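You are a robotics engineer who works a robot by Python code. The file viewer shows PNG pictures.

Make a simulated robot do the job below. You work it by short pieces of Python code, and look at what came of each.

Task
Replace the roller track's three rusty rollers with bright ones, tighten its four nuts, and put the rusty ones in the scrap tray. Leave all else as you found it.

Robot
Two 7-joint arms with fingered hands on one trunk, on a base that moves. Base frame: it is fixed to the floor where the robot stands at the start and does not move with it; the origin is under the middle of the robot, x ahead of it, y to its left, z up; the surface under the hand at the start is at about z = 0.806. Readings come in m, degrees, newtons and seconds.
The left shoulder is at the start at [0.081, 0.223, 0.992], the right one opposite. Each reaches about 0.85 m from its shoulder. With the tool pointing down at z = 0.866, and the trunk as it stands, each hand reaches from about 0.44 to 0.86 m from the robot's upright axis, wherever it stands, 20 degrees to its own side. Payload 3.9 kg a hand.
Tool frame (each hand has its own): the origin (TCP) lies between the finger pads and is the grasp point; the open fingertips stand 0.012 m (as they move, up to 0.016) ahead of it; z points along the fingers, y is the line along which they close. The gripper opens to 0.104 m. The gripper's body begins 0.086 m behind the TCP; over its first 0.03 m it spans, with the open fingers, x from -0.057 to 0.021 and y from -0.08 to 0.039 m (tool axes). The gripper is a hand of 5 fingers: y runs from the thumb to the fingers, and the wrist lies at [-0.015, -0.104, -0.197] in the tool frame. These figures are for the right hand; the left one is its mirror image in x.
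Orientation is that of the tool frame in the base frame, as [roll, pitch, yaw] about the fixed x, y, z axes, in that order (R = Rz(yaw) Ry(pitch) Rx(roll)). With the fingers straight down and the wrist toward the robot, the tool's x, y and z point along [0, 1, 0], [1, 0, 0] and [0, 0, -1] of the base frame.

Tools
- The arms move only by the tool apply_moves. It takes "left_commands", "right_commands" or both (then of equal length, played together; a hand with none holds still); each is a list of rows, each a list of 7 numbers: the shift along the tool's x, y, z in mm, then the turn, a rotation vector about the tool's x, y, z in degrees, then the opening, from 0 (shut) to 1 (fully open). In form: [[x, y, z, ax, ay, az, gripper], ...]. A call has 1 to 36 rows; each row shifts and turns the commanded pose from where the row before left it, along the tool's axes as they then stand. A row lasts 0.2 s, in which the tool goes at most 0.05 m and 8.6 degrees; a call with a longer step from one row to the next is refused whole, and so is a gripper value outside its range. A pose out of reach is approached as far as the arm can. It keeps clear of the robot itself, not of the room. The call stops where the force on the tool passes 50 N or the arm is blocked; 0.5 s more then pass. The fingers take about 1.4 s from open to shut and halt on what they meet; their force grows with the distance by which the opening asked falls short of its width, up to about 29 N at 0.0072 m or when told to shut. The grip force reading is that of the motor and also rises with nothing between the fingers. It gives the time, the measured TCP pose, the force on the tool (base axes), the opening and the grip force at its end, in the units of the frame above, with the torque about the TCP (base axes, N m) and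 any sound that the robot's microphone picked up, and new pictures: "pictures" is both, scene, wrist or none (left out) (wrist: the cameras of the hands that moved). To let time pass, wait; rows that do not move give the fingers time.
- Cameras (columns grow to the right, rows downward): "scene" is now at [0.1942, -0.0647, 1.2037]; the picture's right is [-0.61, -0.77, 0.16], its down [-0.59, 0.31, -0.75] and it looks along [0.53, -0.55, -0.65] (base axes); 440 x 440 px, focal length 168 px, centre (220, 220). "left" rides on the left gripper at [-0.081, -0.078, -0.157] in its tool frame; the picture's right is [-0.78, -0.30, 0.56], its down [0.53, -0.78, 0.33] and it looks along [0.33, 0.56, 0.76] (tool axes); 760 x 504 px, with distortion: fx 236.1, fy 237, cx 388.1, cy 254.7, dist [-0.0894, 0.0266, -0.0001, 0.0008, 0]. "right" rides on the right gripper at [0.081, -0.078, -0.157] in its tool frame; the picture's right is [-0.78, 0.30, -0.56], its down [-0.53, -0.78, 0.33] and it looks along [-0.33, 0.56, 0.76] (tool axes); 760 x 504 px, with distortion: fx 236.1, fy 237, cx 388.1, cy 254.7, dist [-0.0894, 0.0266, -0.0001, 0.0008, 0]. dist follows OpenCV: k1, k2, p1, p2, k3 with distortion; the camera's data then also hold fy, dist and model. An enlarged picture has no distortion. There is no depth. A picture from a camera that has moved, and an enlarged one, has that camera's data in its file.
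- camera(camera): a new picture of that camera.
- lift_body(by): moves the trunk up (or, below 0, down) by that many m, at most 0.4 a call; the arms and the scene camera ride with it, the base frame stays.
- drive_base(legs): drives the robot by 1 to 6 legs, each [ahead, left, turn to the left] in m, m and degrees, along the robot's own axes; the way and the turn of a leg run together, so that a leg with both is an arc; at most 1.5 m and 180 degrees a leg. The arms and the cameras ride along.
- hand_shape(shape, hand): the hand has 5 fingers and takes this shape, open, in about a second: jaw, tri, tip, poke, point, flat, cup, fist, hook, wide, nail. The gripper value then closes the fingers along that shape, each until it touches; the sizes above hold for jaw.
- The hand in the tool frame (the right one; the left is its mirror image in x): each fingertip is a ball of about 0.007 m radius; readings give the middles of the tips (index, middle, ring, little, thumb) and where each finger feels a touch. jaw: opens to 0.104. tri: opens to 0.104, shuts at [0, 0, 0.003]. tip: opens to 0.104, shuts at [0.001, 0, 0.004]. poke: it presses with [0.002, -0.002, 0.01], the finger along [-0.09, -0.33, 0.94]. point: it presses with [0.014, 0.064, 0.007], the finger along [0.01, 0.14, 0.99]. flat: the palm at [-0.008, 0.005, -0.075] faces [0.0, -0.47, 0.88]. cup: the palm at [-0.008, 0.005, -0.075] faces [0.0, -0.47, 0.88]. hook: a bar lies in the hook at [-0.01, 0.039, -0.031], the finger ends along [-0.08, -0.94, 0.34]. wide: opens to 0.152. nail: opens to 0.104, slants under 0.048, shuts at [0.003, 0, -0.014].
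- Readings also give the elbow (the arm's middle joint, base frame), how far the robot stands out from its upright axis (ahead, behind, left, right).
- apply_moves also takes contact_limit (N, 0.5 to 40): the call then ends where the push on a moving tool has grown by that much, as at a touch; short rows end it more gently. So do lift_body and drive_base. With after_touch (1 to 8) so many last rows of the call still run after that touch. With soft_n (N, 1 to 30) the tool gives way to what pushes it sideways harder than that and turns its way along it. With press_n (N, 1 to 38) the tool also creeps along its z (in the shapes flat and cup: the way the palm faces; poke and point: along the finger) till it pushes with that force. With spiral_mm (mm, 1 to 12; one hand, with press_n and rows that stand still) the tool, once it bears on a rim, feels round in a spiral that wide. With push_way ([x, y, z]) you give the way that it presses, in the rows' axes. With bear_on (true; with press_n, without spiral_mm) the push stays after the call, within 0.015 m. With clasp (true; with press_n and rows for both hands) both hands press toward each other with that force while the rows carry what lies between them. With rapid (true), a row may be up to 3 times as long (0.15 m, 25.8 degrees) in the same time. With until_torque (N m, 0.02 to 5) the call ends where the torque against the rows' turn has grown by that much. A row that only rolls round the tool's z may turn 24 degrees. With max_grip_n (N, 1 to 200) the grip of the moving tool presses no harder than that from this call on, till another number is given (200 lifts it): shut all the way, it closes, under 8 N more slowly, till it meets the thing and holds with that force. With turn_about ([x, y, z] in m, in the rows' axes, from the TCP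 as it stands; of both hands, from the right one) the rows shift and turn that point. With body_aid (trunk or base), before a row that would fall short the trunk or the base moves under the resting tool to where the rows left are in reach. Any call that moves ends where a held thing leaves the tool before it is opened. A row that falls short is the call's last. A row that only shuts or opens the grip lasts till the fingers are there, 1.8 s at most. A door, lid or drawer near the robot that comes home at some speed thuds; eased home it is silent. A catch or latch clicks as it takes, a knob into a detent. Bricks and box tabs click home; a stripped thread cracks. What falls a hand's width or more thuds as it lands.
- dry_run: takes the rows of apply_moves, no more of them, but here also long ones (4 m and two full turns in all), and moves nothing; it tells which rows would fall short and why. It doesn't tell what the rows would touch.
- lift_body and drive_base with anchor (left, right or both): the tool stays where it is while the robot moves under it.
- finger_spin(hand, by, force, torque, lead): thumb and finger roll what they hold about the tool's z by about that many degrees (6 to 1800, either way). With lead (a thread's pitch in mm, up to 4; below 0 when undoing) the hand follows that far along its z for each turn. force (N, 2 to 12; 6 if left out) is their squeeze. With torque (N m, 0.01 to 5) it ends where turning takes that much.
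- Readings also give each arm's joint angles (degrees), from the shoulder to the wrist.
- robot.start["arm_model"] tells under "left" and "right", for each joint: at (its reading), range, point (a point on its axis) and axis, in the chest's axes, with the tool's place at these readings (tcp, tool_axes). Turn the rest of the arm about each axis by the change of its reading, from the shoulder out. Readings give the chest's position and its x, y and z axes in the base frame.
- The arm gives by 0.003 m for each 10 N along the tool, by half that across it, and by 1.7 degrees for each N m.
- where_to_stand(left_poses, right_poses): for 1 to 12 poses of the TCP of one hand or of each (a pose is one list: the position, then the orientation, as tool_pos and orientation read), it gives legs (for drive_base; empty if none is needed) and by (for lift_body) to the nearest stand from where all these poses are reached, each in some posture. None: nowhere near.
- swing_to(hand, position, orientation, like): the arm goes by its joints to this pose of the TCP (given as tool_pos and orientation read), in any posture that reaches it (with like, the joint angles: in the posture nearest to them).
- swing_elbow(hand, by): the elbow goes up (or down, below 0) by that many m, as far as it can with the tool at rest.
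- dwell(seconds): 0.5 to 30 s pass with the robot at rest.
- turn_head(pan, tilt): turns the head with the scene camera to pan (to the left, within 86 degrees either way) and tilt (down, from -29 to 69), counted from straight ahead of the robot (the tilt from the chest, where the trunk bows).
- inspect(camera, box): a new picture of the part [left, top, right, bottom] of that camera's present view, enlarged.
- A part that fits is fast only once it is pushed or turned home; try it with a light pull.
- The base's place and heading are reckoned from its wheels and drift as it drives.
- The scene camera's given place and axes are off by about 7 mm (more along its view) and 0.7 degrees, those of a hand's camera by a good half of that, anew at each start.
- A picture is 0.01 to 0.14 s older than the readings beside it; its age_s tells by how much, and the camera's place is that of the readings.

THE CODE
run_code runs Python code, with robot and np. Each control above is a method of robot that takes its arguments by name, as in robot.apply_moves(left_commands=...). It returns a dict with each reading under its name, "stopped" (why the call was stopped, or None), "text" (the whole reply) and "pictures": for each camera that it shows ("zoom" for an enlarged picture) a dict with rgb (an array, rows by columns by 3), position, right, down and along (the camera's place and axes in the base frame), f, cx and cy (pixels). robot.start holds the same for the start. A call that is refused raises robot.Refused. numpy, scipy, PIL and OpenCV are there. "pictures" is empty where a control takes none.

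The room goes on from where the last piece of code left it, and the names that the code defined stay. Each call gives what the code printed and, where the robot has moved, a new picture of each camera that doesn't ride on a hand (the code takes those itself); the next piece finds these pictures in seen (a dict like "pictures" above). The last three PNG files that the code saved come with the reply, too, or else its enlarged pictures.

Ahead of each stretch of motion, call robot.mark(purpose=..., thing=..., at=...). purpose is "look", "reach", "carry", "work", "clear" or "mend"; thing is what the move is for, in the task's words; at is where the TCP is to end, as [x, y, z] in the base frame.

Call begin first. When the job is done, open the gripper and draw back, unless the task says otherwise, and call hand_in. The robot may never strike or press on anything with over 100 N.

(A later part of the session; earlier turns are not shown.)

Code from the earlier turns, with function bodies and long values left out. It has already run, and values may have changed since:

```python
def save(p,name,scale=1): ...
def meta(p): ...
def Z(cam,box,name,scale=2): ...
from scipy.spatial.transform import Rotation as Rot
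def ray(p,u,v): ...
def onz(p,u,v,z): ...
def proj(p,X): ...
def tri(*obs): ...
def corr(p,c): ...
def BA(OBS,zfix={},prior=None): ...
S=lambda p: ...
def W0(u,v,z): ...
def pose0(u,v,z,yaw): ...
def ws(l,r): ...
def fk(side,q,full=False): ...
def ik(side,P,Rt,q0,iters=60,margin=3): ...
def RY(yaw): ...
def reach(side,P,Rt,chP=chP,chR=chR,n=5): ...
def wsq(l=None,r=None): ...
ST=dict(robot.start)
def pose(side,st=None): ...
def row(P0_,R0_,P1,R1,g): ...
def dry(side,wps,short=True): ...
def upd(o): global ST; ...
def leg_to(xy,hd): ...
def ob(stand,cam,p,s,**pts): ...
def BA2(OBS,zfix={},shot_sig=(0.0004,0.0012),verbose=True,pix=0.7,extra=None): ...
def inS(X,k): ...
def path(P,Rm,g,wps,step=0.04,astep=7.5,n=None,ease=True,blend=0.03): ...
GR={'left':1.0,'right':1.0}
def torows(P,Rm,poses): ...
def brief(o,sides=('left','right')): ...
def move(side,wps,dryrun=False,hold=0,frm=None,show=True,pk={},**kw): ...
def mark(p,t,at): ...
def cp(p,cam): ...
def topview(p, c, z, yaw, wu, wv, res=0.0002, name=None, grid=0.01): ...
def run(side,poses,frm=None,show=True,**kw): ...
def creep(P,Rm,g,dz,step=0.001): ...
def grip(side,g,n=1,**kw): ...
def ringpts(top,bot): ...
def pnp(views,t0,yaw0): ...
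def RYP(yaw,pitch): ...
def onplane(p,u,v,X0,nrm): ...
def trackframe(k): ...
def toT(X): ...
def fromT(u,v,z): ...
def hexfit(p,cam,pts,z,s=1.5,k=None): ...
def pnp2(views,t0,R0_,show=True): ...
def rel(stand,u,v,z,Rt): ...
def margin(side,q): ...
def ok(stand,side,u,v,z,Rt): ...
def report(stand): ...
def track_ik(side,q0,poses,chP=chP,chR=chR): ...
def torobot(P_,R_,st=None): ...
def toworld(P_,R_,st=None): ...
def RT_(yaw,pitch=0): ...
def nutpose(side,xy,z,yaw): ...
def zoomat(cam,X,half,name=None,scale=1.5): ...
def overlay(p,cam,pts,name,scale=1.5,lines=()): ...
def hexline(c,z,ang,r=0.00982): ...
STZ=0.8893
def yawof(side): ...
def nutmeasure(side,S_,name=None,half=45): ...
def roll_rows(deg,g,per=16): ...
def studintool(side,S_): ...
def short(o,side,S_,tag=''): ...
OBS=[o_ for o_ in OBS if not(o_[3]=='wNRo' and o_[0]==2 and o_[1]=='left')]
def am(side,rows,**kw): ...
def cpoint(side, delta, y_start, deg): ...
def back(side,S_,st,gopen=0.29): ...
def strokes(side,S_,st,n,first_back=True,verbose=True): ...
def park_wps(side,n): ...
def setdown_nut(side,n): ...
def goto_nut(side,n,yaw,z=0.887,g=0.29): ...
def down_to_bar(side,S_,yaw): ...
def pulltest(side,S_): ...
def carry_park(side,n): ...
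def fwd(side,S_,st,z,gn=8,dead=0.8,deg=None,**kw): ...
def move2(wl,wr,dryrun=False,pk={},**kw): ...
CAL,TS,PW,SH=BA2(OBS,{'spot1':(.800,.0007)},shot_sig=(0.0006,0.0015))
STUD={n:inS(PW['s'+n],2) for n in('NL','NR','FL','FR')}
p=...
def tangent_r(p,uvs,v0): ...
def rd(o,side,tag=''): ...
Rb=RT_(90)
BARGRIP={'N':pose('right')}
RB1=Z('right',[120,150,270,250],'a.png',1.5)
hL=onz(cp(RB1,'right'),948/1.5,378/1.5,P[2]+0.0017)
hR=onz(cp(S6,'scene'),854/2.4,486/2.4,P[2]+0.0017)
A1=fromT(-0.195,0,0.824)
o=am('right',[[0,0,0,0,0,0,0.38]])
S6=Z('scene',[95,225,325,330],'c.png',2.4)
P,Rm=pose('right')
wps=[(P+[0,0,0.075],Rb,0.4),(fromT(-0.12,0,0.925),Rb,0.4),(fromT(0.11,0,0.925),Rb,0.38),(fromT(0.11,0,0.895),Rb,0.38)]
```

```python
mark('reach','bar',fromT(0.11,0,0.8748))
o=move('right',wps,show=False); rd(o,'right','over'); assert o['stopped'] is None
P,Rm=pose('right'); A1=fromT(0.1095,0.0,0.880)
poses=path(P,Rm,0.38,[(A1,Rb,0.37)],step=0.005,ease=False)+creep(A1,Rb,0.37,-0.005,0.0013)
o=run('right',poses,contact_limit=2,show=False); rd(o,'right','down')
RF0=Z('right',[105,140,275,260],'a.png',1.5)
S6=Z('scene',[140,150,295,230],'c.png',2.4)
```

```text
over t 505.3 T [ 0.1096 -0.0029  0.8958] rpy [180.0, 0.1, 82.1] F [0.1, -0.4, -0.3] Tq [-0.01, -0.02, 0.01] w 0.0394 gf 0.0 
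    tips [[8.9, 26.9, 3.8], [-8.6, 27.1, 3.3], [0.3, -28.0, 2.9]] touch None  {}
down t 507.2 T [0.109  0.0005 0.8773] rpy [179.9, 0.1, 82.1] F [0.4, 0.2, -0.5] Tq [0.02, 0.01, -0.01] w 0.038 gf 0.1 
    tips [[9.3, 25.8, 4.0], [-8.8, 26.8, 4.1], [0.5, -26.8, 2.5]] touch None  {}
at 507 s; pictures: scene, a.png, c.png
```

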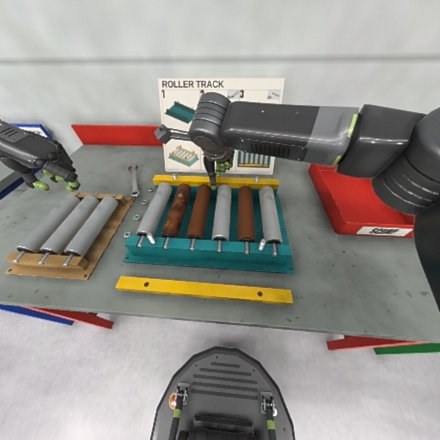

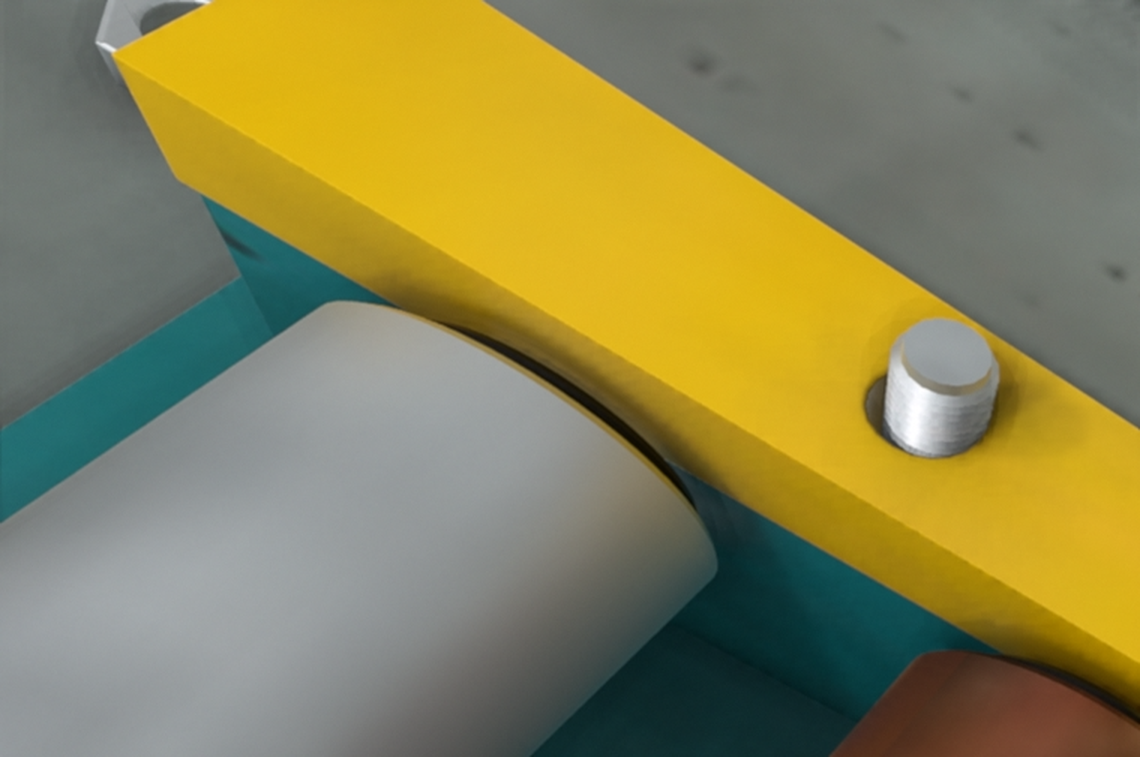

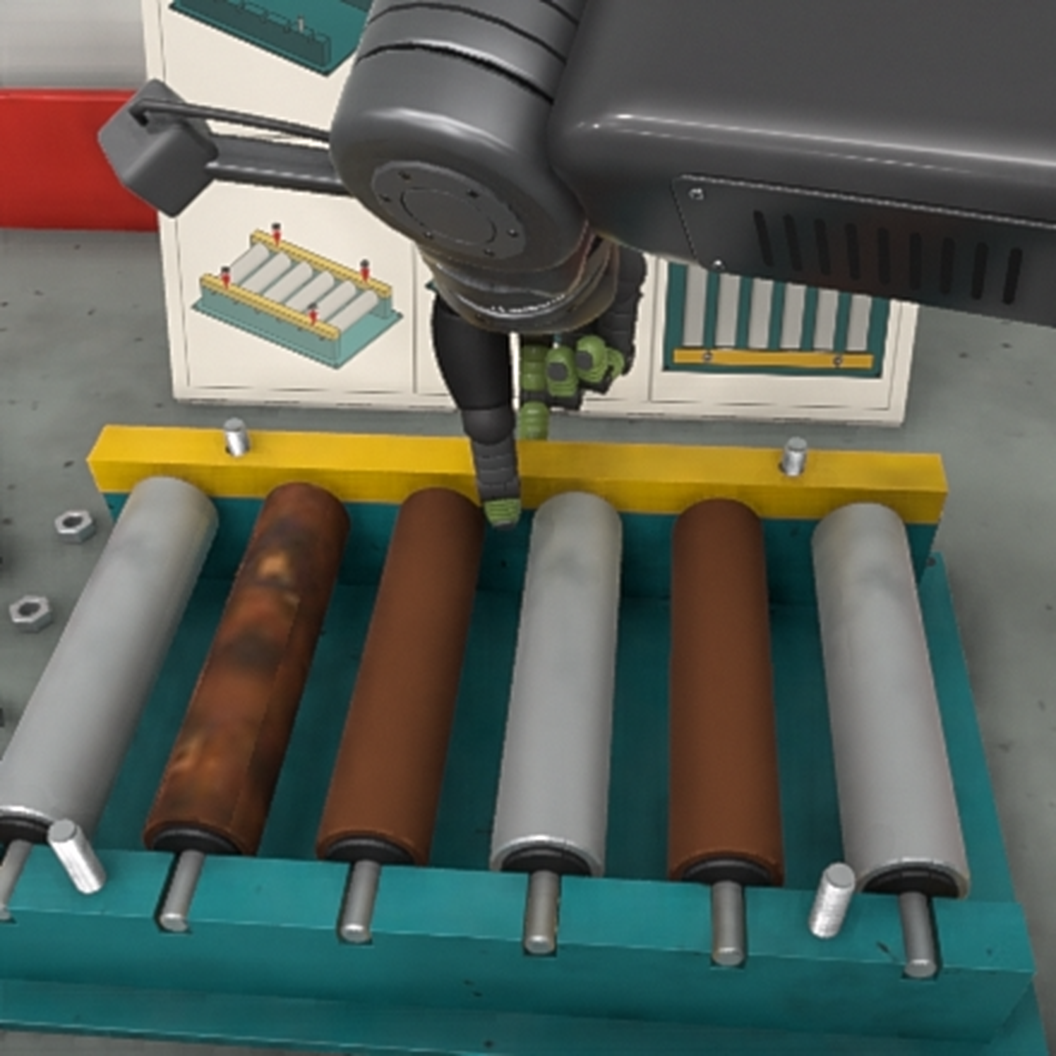

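```python
ob(2,'right',RF0,1.5,sFL=(945,354))
print('sign foot',[toT(onz(cp(S6,'scene'),u/2.4,v/2.4,0.80)) for u,v in[(175,402),(905,425)]])
o=am('right',[[0,0,2.4,0,0,0,0.33],[0,0,0,0,0,0,0],[0,0,0,0,0,0,0],[0,0,0,0,0,0,0]],max_grip_n=20); rd(o,'right','shut'); BARGRIP['F']=pose('right')
mark('carry','bar',fromT(0.197,0,0.814))
o=am('right',[[0,0,-2,0,0,0,0]]*3+[[0,0,-3.6,0,0,0,0]]*10+[[0,0,0,0,0,0,0]]*2,contact_limit=10); rd(o,'right','lift'); assert o['stopped'] is None
BARGRIP['Fup']=pose('right')
RF1=Z('right',[120,150,270,250],'a.png',1.5)
S6=Z('scene',[140,140,295,230],'c.png',2.4)
A1=fromT(0.197,0,0.823)
wps=[(fromT(0.16,0,0.916),Rb,0),(fromT(0.195,0,0.88),Rb,0),(A1,Rb,0)]
move('right',wps+[(A1-[0,0,0.012],Rb,0)],dryrun=True,pk=dict(step=0.02,blend=0.02))
```

```text
sign foot [array([0.254 , 0.2159, 0.8   ]), array([ 0.2541, -0.207 ,  0.8   ])]
shut t 509.1 T [0.1089 0.0002 0.8739] rpy [179.9, 0.1, 82.1] F [-0.1, 0.28, 0.41] Tq [0.02, -0.01, 0.03] w 0.0212 gf 20.4 
    tips [[7.2, 16.4, 4.0], [-9.0, 17.2, 2.3], [-0.5, -17.7, 2.3]] touch [[0.0083, 0.0126, 0.0045], [-0.0091, 0.0128, 0.0029], None, None, [-0.0004, -0.0137, 0.002]]  {}
lift t 512.3 T [0.109  0.0024 0.9152] rpy [180.0, 0.1, 82.1] F [-0.35, 0.41, -4.85] Tq [0.01, -0.01, 0.03] w 0.021 gf 19.9 
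    tips [[9.5, 16.5, 3.8], [-9.0, 17.2, 2.3], [0.2, -17.9, 2.8]] touch [[0.0092, 0.0133, 0.0041], [-0.0085, 0.0133, 0.0032], None, None, [0.0016, -0.0135, 0.0029]]  {}
11 rows: every row is in reach
right fingertips at the last pose, as now bent (base frame): [[0.695, -0.59, 0.807], [0.693, -0.608, 0.808], [0.669, -0.621, 0.876], [0.666, -0.633, 0.882], [0.659, -0.593, 0.808]]
at 512 s; pictures: scene, a.png, c.png
```

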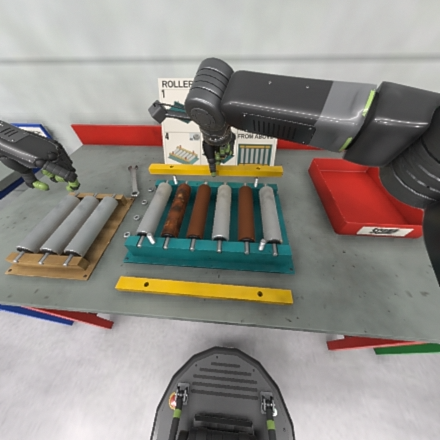

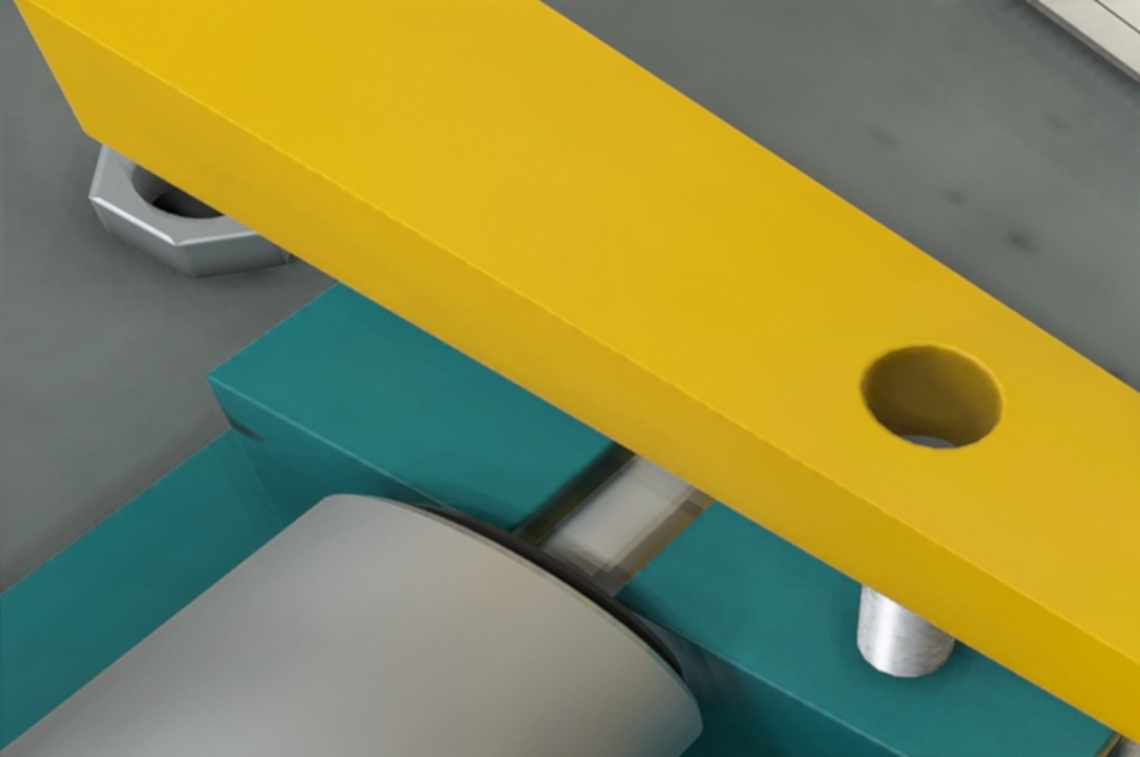

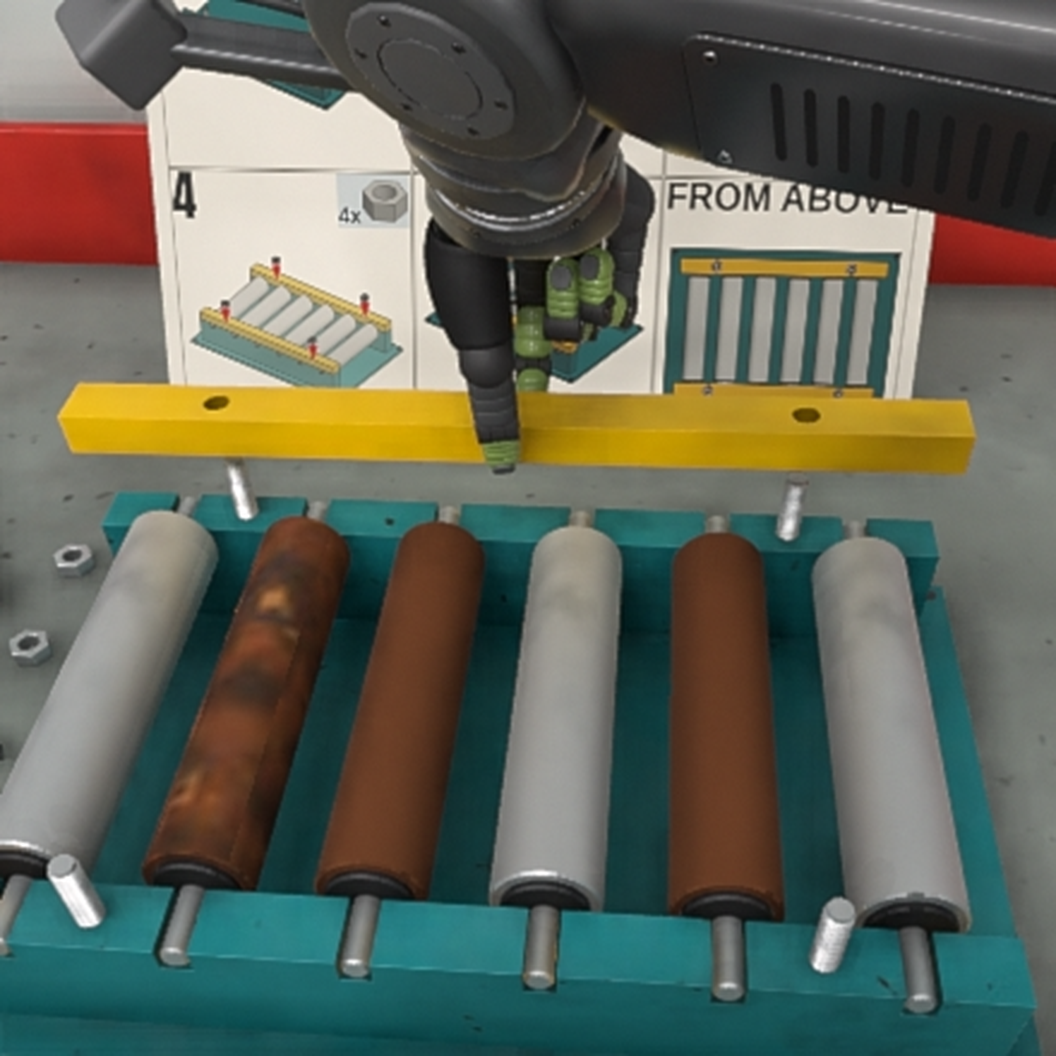

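```python
P,Rm=pose('right')
hL=onz(cp(RF1,'right'),932/1.5,396/1.5,P[2]+0.0035); print(toT(hL),Rm.T@(hL-P),[toT(onz(cp(S6,'scene'),u/2.4,v/2.4,P[2]+0.0035)) for u,v in[(216,402),(806,414)]],[toT(onz(cp(S6,'scene'),u/2.4,v/2.4,STZ)) for u,v in[(63,867),(840,909),(796,480)]])
o=move('right',wps,pk=dict(step=0.02,blend=0.02),show=False); rd(o,'right','carry'); assert o['stopped'] is None
P,Rm=pose('right')
o=run('right',creep(P,Rm,0,-0.016,0.0013),contact_limit=4,show=False); rd(o,'right','down'); assert o['stopped'] and 'force' in o['stopped']
o=am('right',[[0,0,0,0,0,0,0.38]]); rd(o,'right','open'); BARGRIP['Fpark']=pose('right')
VS=[0.1547,0.0928,0.031,-0.031,-0.0928,-0.1547]; AXZ=0.8543
Rr180=RT_(180)
P,Rm=pose('right')
def tilt(Rm,deg): return Rot.from_rotvec(np.radians(deg)*(fromT(1,0,0)-fromT(0,0,0))).as_matrix()@Rm
tray=[(fromT(0.13,v,0.827),tilt(Rr180,tl_)) for v,tl_ in[(-0.505,-25),(-0.445,-12),(-0.385,0)]]
for (Pt,Rt),v in zip(tray,(VS[4],VS[2],VS[1])):
    print(Rt[:,2].round(2),dry('right',[(P+[0,0,0.11],Rm),(fromT(0.05,v,0.93),RT_(140)),(fromT(0,v,0.92),Rr180),(fromT(0,v,0.855),Rr180),(fromT(0,v,0.93),Rr180),(fromT(0.05,-0.25,0.93),Rr180),(Pt+[0,0,0.085],Rt),(Pt,Rt)])[:330])
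```

```text
[0.1094 0.1245 0.9187] [ 0.1221  0.0001 -0.0037] [array([0.1089, 0.1235, 0.9187]), array([ 0.1128, -0.1238,  0.9187])] [array([-0.1097,  0.1229,  0.8893]), array([-0.109 , -0.1242,  0.8893]), array([ 0.1083, -0.1238,  0.8893])]
carry t 514.8 T [ 0.1984 -0.0012  0.8231] rpy [179.7, -0.3, 82.5] F [0.2, -0.2, -3.8] Tq [-0.01, 0.02, -0.02] w 0.0208 gf 20.6 
    tips [[9.5, 16.5, 3.8], [-10.0, 16.6, 3.6], [0.3, -18.5, 1.7]] touch [[0.0091, 0.0129, 0.0042], [-0.0099, 0.0129, 0.0041], None, None, [0.0003, -0.0134, 0.002]]  {}
down t 517.7 T [ 0.1979 -0.0005  0.8122] rpy [179.7, -0.3, 82.5] F [0.0, 0.5, -1.8] Tq [-0.01, -0.01, -0.01] w 0.02 gf 20.4 
    tips [[9.5, 16.5, 3.8], [-10.0, 16.6, 3.6], [0.1, -18.0, 2.8]] touch [[0.0082, 0.013, 0.004], [-0.0107, 0.0136, 0.0045], None, None, [0.0, -0.0124, 0.0032]] stopped in row 12 (right hand): the force on the tool changed by as much as was asked; the {}
open t 519.5 T [ 0.1983 -0.0006  0.8119] rpy [179.7, -0.3, 82.5] F [0.01, -0.09, -0.11] Tq [0.02, 0.0, 0.01] w 0.0394 gf 0.0 
    tips [[9.2, 25.9, 3.8], [-8.2, 26.9, 3.7], [0.3, -27.6, 2.3]] touch [None, None, None, None, [0.004, -0.0323, 0.0125]]  {}
[-0.06 -0.42 -0.91] right hand would fall short: row 7, 8 (row 7: the arm is stretched; short by 0.023 m and 2.0 degrees; another posture of the arm reaches the last pose; with body_aid the robot looks for a place from which the rows are in reach)
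right fingertips at the last pose, as now bent (base frame): [[0.535, -1.064, 0.814], [0.553, -1.066, 
[-0.03 -0.21 -0.98] right hand would fall short: row 7 (row 7: the arm is stretched; short by 0.01 m and 1.0 degrees; another posture of the arm reaches the last pose; with body_aid the robot looks for a place from which the rows are in reach)
right fingertips at the last pose, as now bent (base frame): [[0.543, -1.002, 0.819], [0.561, -1.003, 0.81
[ 0.  0. -1.] every row is in reach
right fingertips at the last pose, as now bent (base frame): [[0.552, -0.941, 0.824], [0.57, -0.943, 0.824], [0.581, -0.979, 0.884], [0.593, -0.981, 0.89], [0.553, -0.996, 0.825]]
at 519 s; pictures: scene
```

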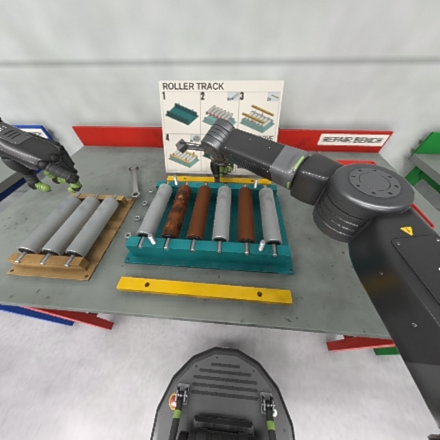

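```python
def trayR(yaw,tl_):
    Rm=RT_(yaw); return Rot.from_rotvec(np.radians(tl_)*(-Rm[:,0])).as_matrix()@Rm
P,Rm=pose('right')
for yaw,tl_,v in[(170,-18,-0.515),(172,-15,-0.515),(170,-15,-0.457),(170,-10,-0.40)]:
    Rt=trayR(yaw,tl_); Pt=fromT(0.12,v,0.824)
    print(yaw,tl_,v,Rt[:,2].round(2),dry('right',[(P+[0,0,0.11],Rm),(fromT(0.05,-0.09,0.93),RT_(140)),(fromT(0,-0.09,0.92),Rr180),(fromT(0,-0.09,0.855),Rr180),(fromT(0,-0.09,0.93),Rr180),(fromT(0.06,-0.25,0.925),RT_(175)),(fromT(0.12,max(v,-0.41),0.89),Rt),(Pt+[0,0,0.03],Rt),(Pt,Rt)])[:200])
print([toT(inS(PW[k],2)) for k in('tNL','tNR','tFL','tFR')])
S7=Z('scene',[295,145,440,250],'c.png',2.4)
```

```text
170 -18 -0.515 [-0.09 -0.29 -0.95] every row is in reach
right fingertips at the last pose, as now bent (base frame): [[0.528, -1.07, 0.813], [0.545, -1.075, 0.813], [0.557, -1.093, 0.88], [0.568, -1.096, 0.886], [0.521, -1.122, 0.831]
172 -15 -0.515 [-0.07 -0.25 -0.97] right hand would fall short: row 8 (row 8: the arm is stretched; short by 0.01 m and 0.0 degrees; another posture of the arm reaches the last pose; with body_aid the robot looks for a place from which
170 -15 -0.457 [-0.08 -0.25 -0.97] every row is in reach
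right fingertips at the last pose, as now bent (base frame): [[0.536, -1.012, 0.814], [0.554, -1.017, 0.814], [0.564, -1.038, 0.881], [0.575, -1.042, 0.887], [0.529, -1.065, 0.82
170 -10 -0.4 [-0.05 -0.17 -0.98] every row is in reach
right fingertips at the last pose, as now bent (base frame): [[0.544, -0.955, 0.817], [0.562, -0.96, 0.816], [0.57, -0.987, 0.881], [0.581, -0.99, 0.887], [0.537, -1.008, 0.827]]
[array([-0.0163, -0.347 ,  0.8521]), array([-0.0128, -0.5626,  0.851 ]), array([ 0.2883, -0.3472,  0.8521]), array([ 0.2959, -0.5676,  0.8472])]
at 519 s; pictures: scene, c.png
```

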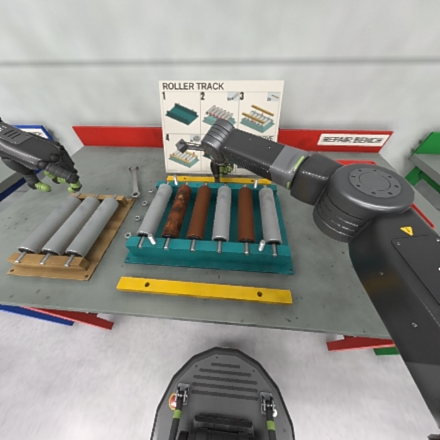

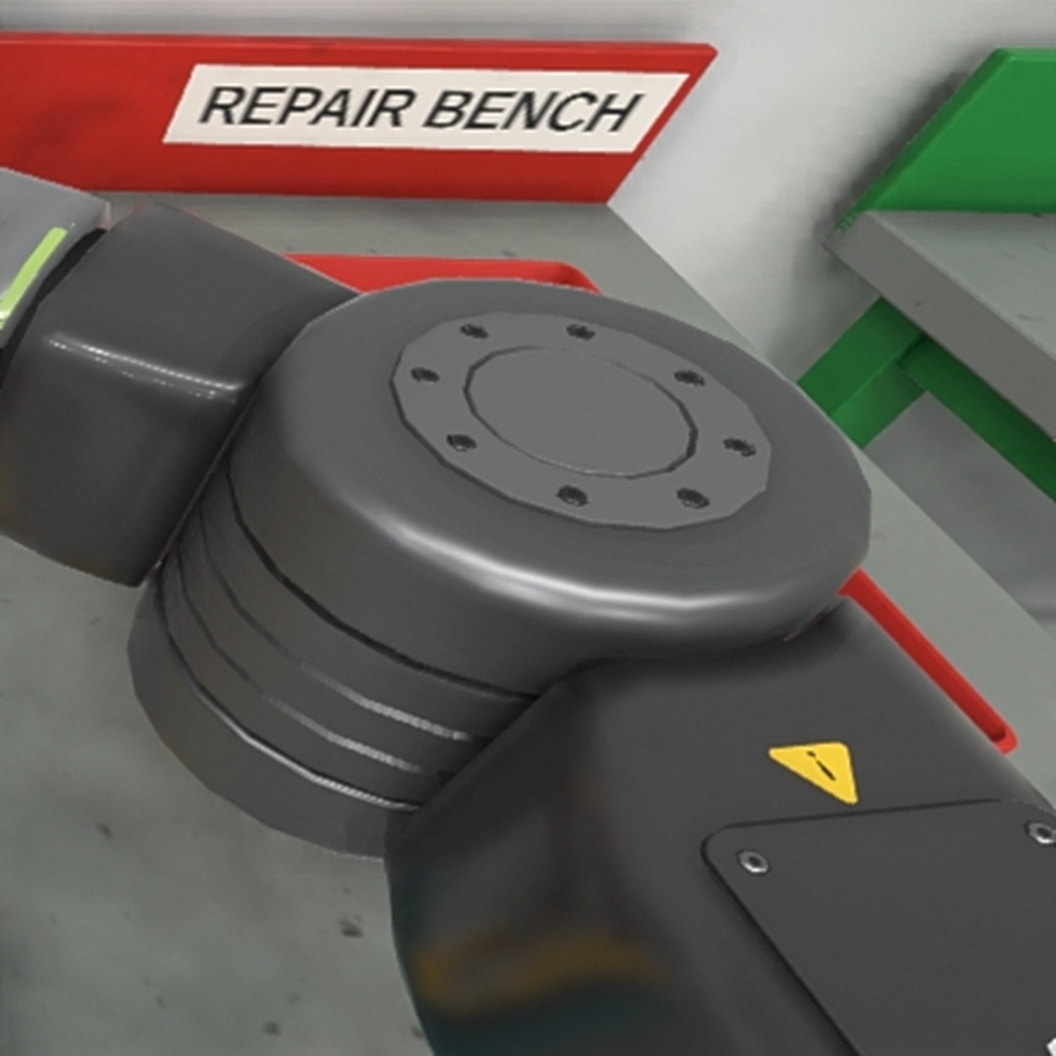

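```python
Rg=trayR(180,-4)
def rollerP(side,u,v,z,Rm): return fromT(u,v,z)-Rm@np.array([0,-0.0005,0.0018])
Pg=rollerP('right',0,VS[4],AXZ,Rg); mark('reach','rusty roller',Pg)
P,Rm=pose('right')
wps=[(P+[0,0,0.10],Rm,0.43),(fromT(0.03,VS[4],0.925),RT_(170),0.43),(Pg+[0,0,0.034],Rg,0.43)]
o=move('right',wps,show=False); rd(o,'right','over'); assert o['stopped'] is None
RR0=robot.camera(camera='right')['pictures']['right']
lines=[[fromT(u,VS[4]+d,AXZ) for u in np.linspace(-0.09,0.09,10)] for d in(0,)]
S7=zoomat('scene',fromT(0,VS[4],0.87),45,'b.png')
RR1=Z('right',[170,130,470,420],'a.png',1.5); overlay(RR1,'right',[fromT(-0.1226,v+d,0.8603) for v in VS for d in(-0.006,0.006)]+[STUD['NR']],'a.png')
```

```text
over t 523.5 T [-0.0013 -0.0914  0.8922] rpy [-176.0, -0.3, 172.3] F [0.5, 0.8, -0.1] Tq [-0.01, -0.03, -0.02] w 0.0426 gf 0.0 
    tips [[9.0, 29.3, 3.8], [-8.9, 29.2, 4.2], [-0.5, -29.6, 3.3]] touch None  {}
at 524 s; pictures: scene, b.png, a.png
```

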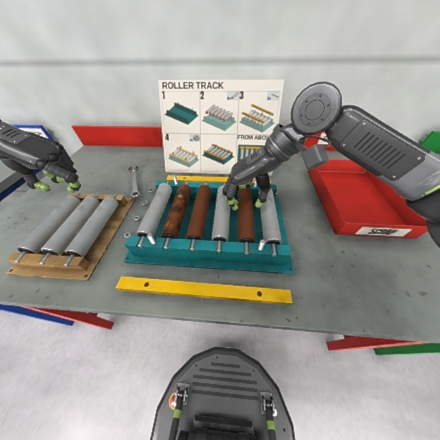

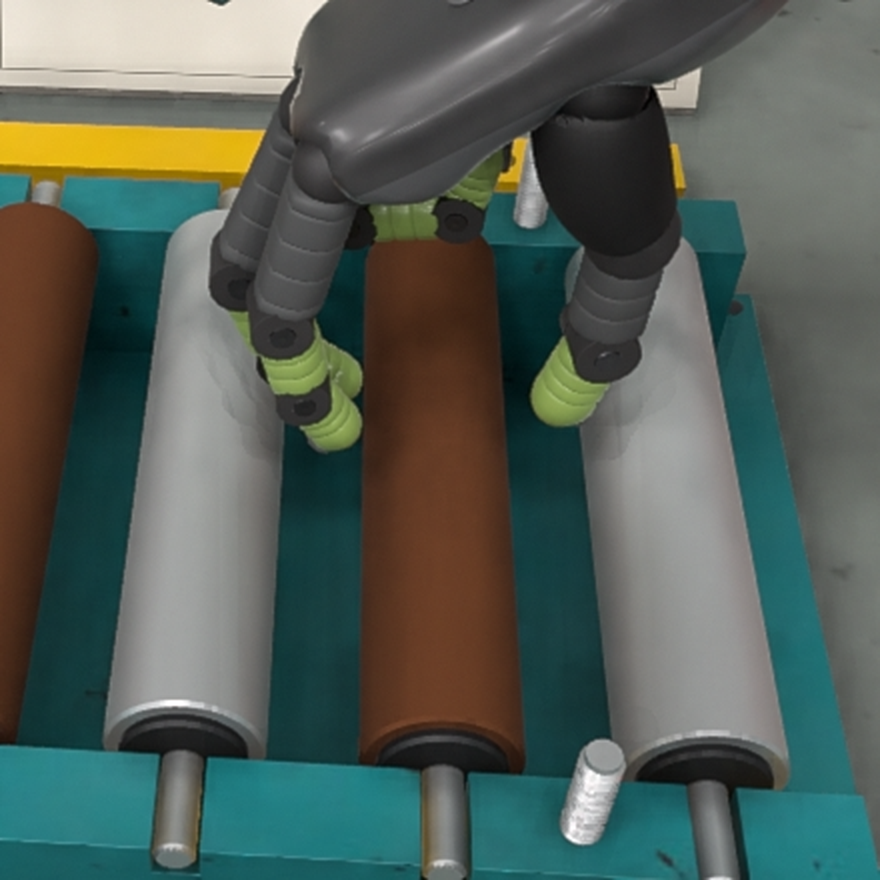

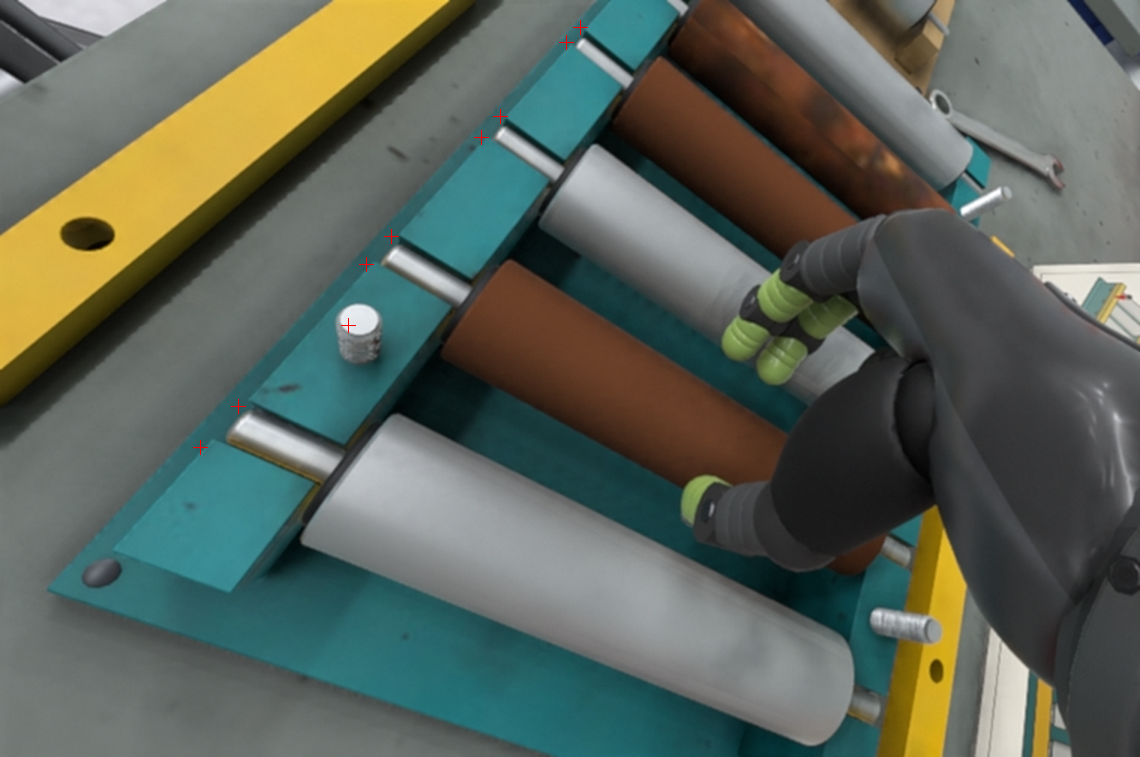

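```python
ob(2,'right',RR1,1.5,sNR=(361,319),rvNR=(102,573),sFR=(932,630),sFL=(1005,193))
CAL,TS,PW,SH=BA2(OBS,{'spot1':(.800,.0007)},shot_sig=(0.0007,0.0015))
TC,TA=trackframe(2); TAd=np.degrees(TA); STUD={n:inS(PW['s'+n],2) for n in('NL','NR','FL','FR')}
print('right-arm offset',toT(onz(cp(RR1,'right'),361/1.5,319/1.5,STUD['NR'][2]))-toT(STUD['NR']))
Pg=rollerP('right',0,VS[4],AXZ,Rg); P,Rm=pose('right')
o=run('right',path(P,Rm,0.43,[(Pg+[0,0,0.02],Rg,0.43),(Pg-[0,0,0.001],Rg,0.43)],step=0.005,ease=False),contact_limit=4,show=False); rd(o,'right','down')
S7=zoomat('scene',fromT(0,VS[4],0.87),45,'b.png')
```

```text
pix rms 0.42281776483625694
scene [  1.2999  -2.6052 -10.5521] [-0.1936  0.4827  0.2347] sd [0.8027 0.9914 0.9773]
left [ 0.9159 -0.3218  1.7436] [ 0.4856 -0.2382  0.2378] sd [0.6411 0.5455 0.834 ]
right [ 1.7234  3.539  -5.7717] [ 0.0287  0.2221 -0.2794] sd [0.7136 0.6089 0.8864]
stands [[ 0.      0.      0.    ]
 [ 0.8853  0.7201 -0.0559]
 [-0.4652  3.4589 -0.151 ]]
shot rms [0.4411 0.4255 0.5534 0.0302 0.0331 0.0424]
centre [ 0.4812 -0.5689  0.8893] yaw -7.736857087175515 du 0.21984852176302935 dv 0.24731763089998643
right-arm offset [0.0008 0.0014 0.    ]
down t 525.5 T [-0.     -0.0921  0.8709] rpy [-176.1, 0.1, 172.2] F [-0.2, -2.3, 1.4] Tq [0.09, -0.04, -0.03] w 0.0429 gf 0.1 
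    tips [[9.0, 29.3, 3.8], [-8.9, 29.2, 4.2], [-0.5, -29.6, 3.3]] touch [None, [-0.0076, 0.0481, -0.0022], None, None, None] stopped in row 7 (right hand): the force on the tool changed by as much as was asked; the  {}
at 525 s; pictures: scene, b.png
```

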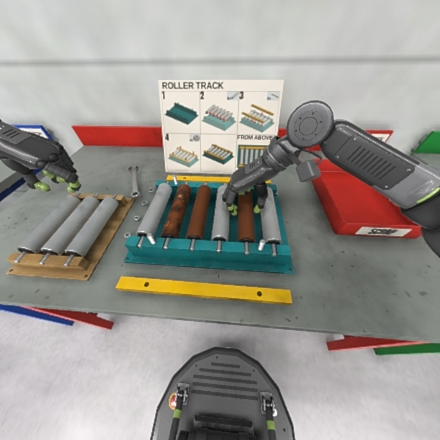

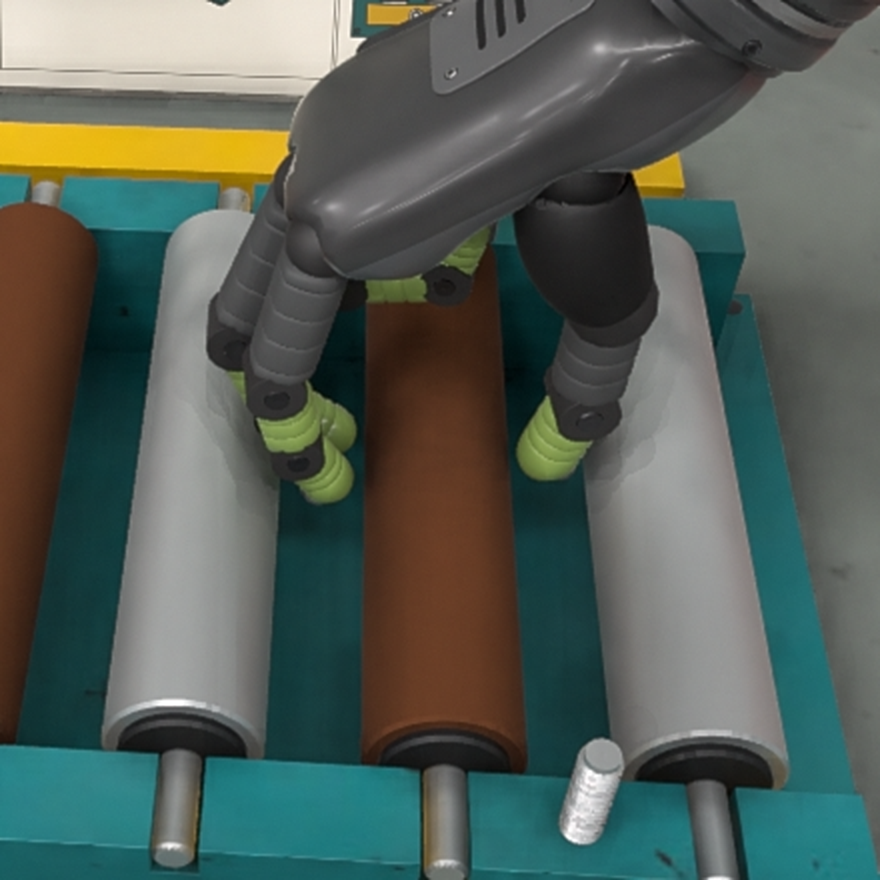

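```python
Rg=trayR(180,6); Pg=rollerP('right',0,VS[4],AXZ+0.004,Rg); P,Rm=pose('right'); print(toT(Pg))
poses=path(P,Rm,0.43,[(Pg+[0,0,0.008],Rg,0.40)],n=3,ease=False)+creep(Pg+[0,0,0.008],Rg,0.395,-0.008,0.0016)
o=run('right',poses,contact_limit=5,show=False); rd(o,'right','down')
S7=zoomat('scene',fromT(0,VS[4],0.87),45,'b.png')
```

```text
[ 0.     -0.0925  0.8601]
down t 527.5 T [ 0.0009 -0.094   0.8602] rpy [174.2, 0.2, 172.1] F [-0.5, -1.2, 2.2] Tq [0.06, -0.02, -0.06] w 0.0409 gf 0.1 
    tips [[9.1, 28.2, 4.2], [-9.0, 25.8, 4.9], [0.1, -29.1, 2.9]] touch [None, [-0.0077, 0.0453, -0.0026], None, None, [0.0004, -0.0447, -0.0126]]  {}
at 528 s; pictures: scene, b.png
```

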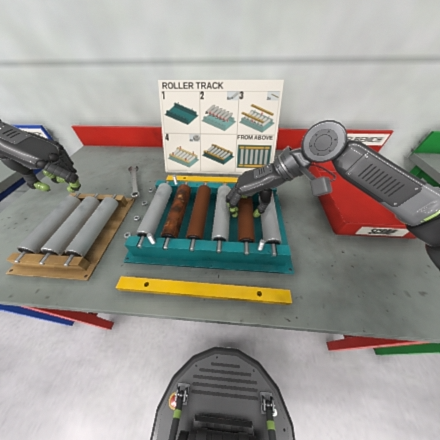

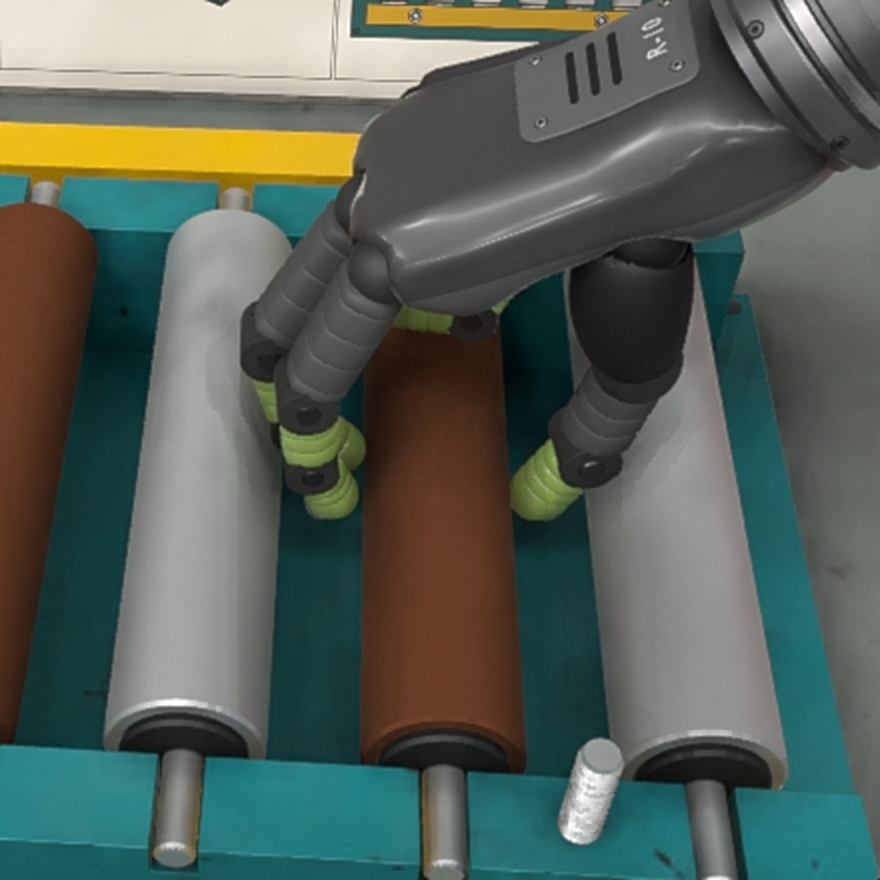

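```python
def up_rows(side,dzs,g=0):
    Rm=pose(side)[1]; return [list(Rm.T@np.array([0,0,d]))+[0,0,0,g] for d in dzs]
o=am('right',up_rows('right',[-1.2],0.36)+[[0,0,0,0,0,0,0]]*3,max_grip_n=18); rd(o,'right','shut')
mark('carry','rusty roller',fromT(0.12,-0.515,0.824))
o=am('right',up_rows('right',[2,3,4,5,5,0,0,0]),contact_limit=14); rd(o,'right','lift')
S7=zoomat('scene',fromT(0,VS[4],0.87),55,'b.png')
```

```text
shut t 528.9 T [-0.0008 -0.0933  0.8584] rpy [174.4, 0.2, 172.1] F [-0.2, -0.6, -0.18] Tq [-0.02, 0.02, -0.02] w 0.0339 gf 17.6 
    tips [[7.7, 24.0, 3.3], [-9.4, 24.1, 3.4], [-0.2, -25.8, 3.0]] touch [[0.0079, 0.0189, 0.003], [-0.0088, 0.0194, 0.0026], None, None, [0.0001, -0.0201, 0.003]]  {}
lift t 530.7 T [ 0.0025 -0.0931  0.8762] rpy [173.9, 0.0, 172.1] F [-0.22, -0.23, -4.11] Tq [-0.01, 0.03, 0.02] w 0.0335 gf 17.9 
    tips [[7.7, 24.0, 3.3], [-9.4, 24.1, 3.4], [-0.2, -25.8, 3.0]] touch [[0.0082, 0.0193, 0.0034], [-0.0087, 0.0185, 0.0025], None, None, [0.0006, -0.0194, 0.0029]]  {}
at 531 s; pictures: scene, b.png
```

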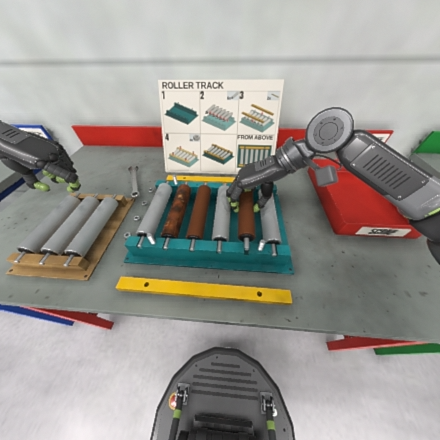

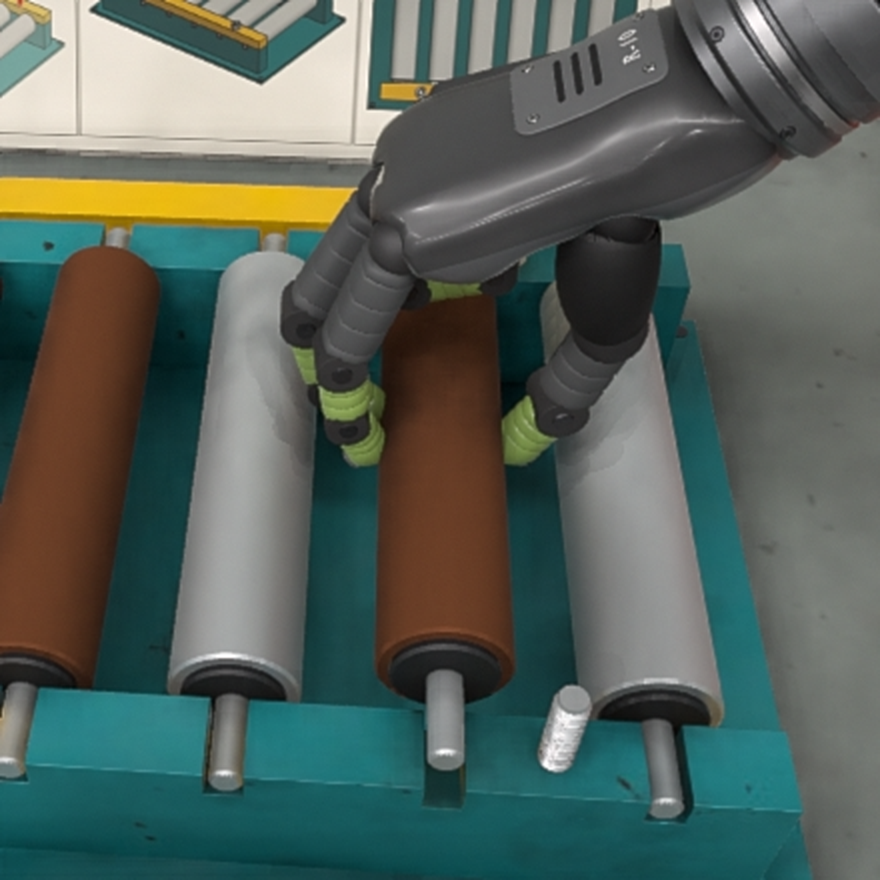

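```python
print(ST.keys())
for s in ['left','right']:
    P,R=pose(s); print(s,toT(P).round(4),R.round(3))
print(GR)
```

```text
dict_keys(['stopped', 'text', 'clock', 'left_tool_pos', 'left_orientation', 'left_contact_force', 'left_torque', 'left_grip_width', 'left_grip_force', 'left_shape', 'left_fingertips', 'left_joint angles', 'left_elbow', 'right_tool_pos', 'right_orientation', 'right_contact_force', 'right_torque', 'right_grip_width', 'right_grip_force', 'right_shape', 'right_fingertips', 'right_joint angles', 'right_elbow', 'trunk travel left (down, up)', 'robot x, y, heading', 'stands out', 'chest position', 'chest axes', 'head pan, tilt', 'pictures', 'arm_model', "left joints allow a turn about the tool's z of", 'left_touch', 'stopped in row 18 (left hand)', 'left_mean force', 'right_mean force', 'stopped in row 17 (left hand)', 'stopped in row 8 (left hand)', 'stopped in row 9 (left hand)', 'fingers rolled', 'strokes', 'stopped in row 10 (left hand)', "right joints allow a turn about the tool's z of", 'right_touch', 'stopped in row 9 (right hand)', 'stopped in row 12 (right hand)', 'stopped in row 7 (right hand)'])
left [-0.0503  0.3237  0.9486] [[ 0.991 -0.134 -0.005]
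 [-0.134 -0.991 -0.001]
 [-0.005  0.002 -1.   ]]
right [ 0.0025 -0.0931  0.8762] [[-0.991  0.137  0.015]
 [ 0.137  0.985  0.105]
 [-0.     0.106 -0.994]]
{'left': 0.45, 'right': 0}
at 531 s; pictures: none, as the robot has not moved
```

```python
p=robot.camera(camera='scene')['pictures']['scene']; save(p,'s',2)
p=robot.camera(camera='right')['pictures']['right']; save(p,'r',1.5)
p=robot.camera(camera='left')['pictures']['left']; save(p,'l',1.5)
print(ST['right_fingertips'],ST['right_grip_width'],ST['right_contact_force'])
```

```text
Traceback (most recent call last):
  File "code92", line 1, in <module>
    p=robot.camera(camera='scene')['pictures']['scene']; save(p,'s',2)
                                                         ~~~~^^^^^^^^^
  File "code1", line 8, in save
    im.save(name)
    ~~~~~~~^^^^^^
ValueError: unknown file extension:
at 531 s; pictures: none, as the robot has not moved
```

```python
p=robot.camera(camera='scene')['pictures']['scene']; save(p,'s.png',2)
p=robot.camera(camera='right')['pictures']['right']; save(p,'r.png',1.5)
p=robot.camera(camera='left')['pictures']['left']; save(p,'l.png',1.5)
print(ST['right_fingertips'],ST['right_grip_width'],ST['right_contact_force'])
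```

```text
[[0.0077, 0.024, 0.0033], [-0.0094, 0.0241, 0.0034], [-0.0254, -0.0051, -0.0649], [-0.0378, -0.0054, -0.0698], [-0.0002, -0.0258, 0.003]] 0.0335 [-0.9, 0.1, -4.3]
at 531 s; pictures: s.png, r.png, l.png
```

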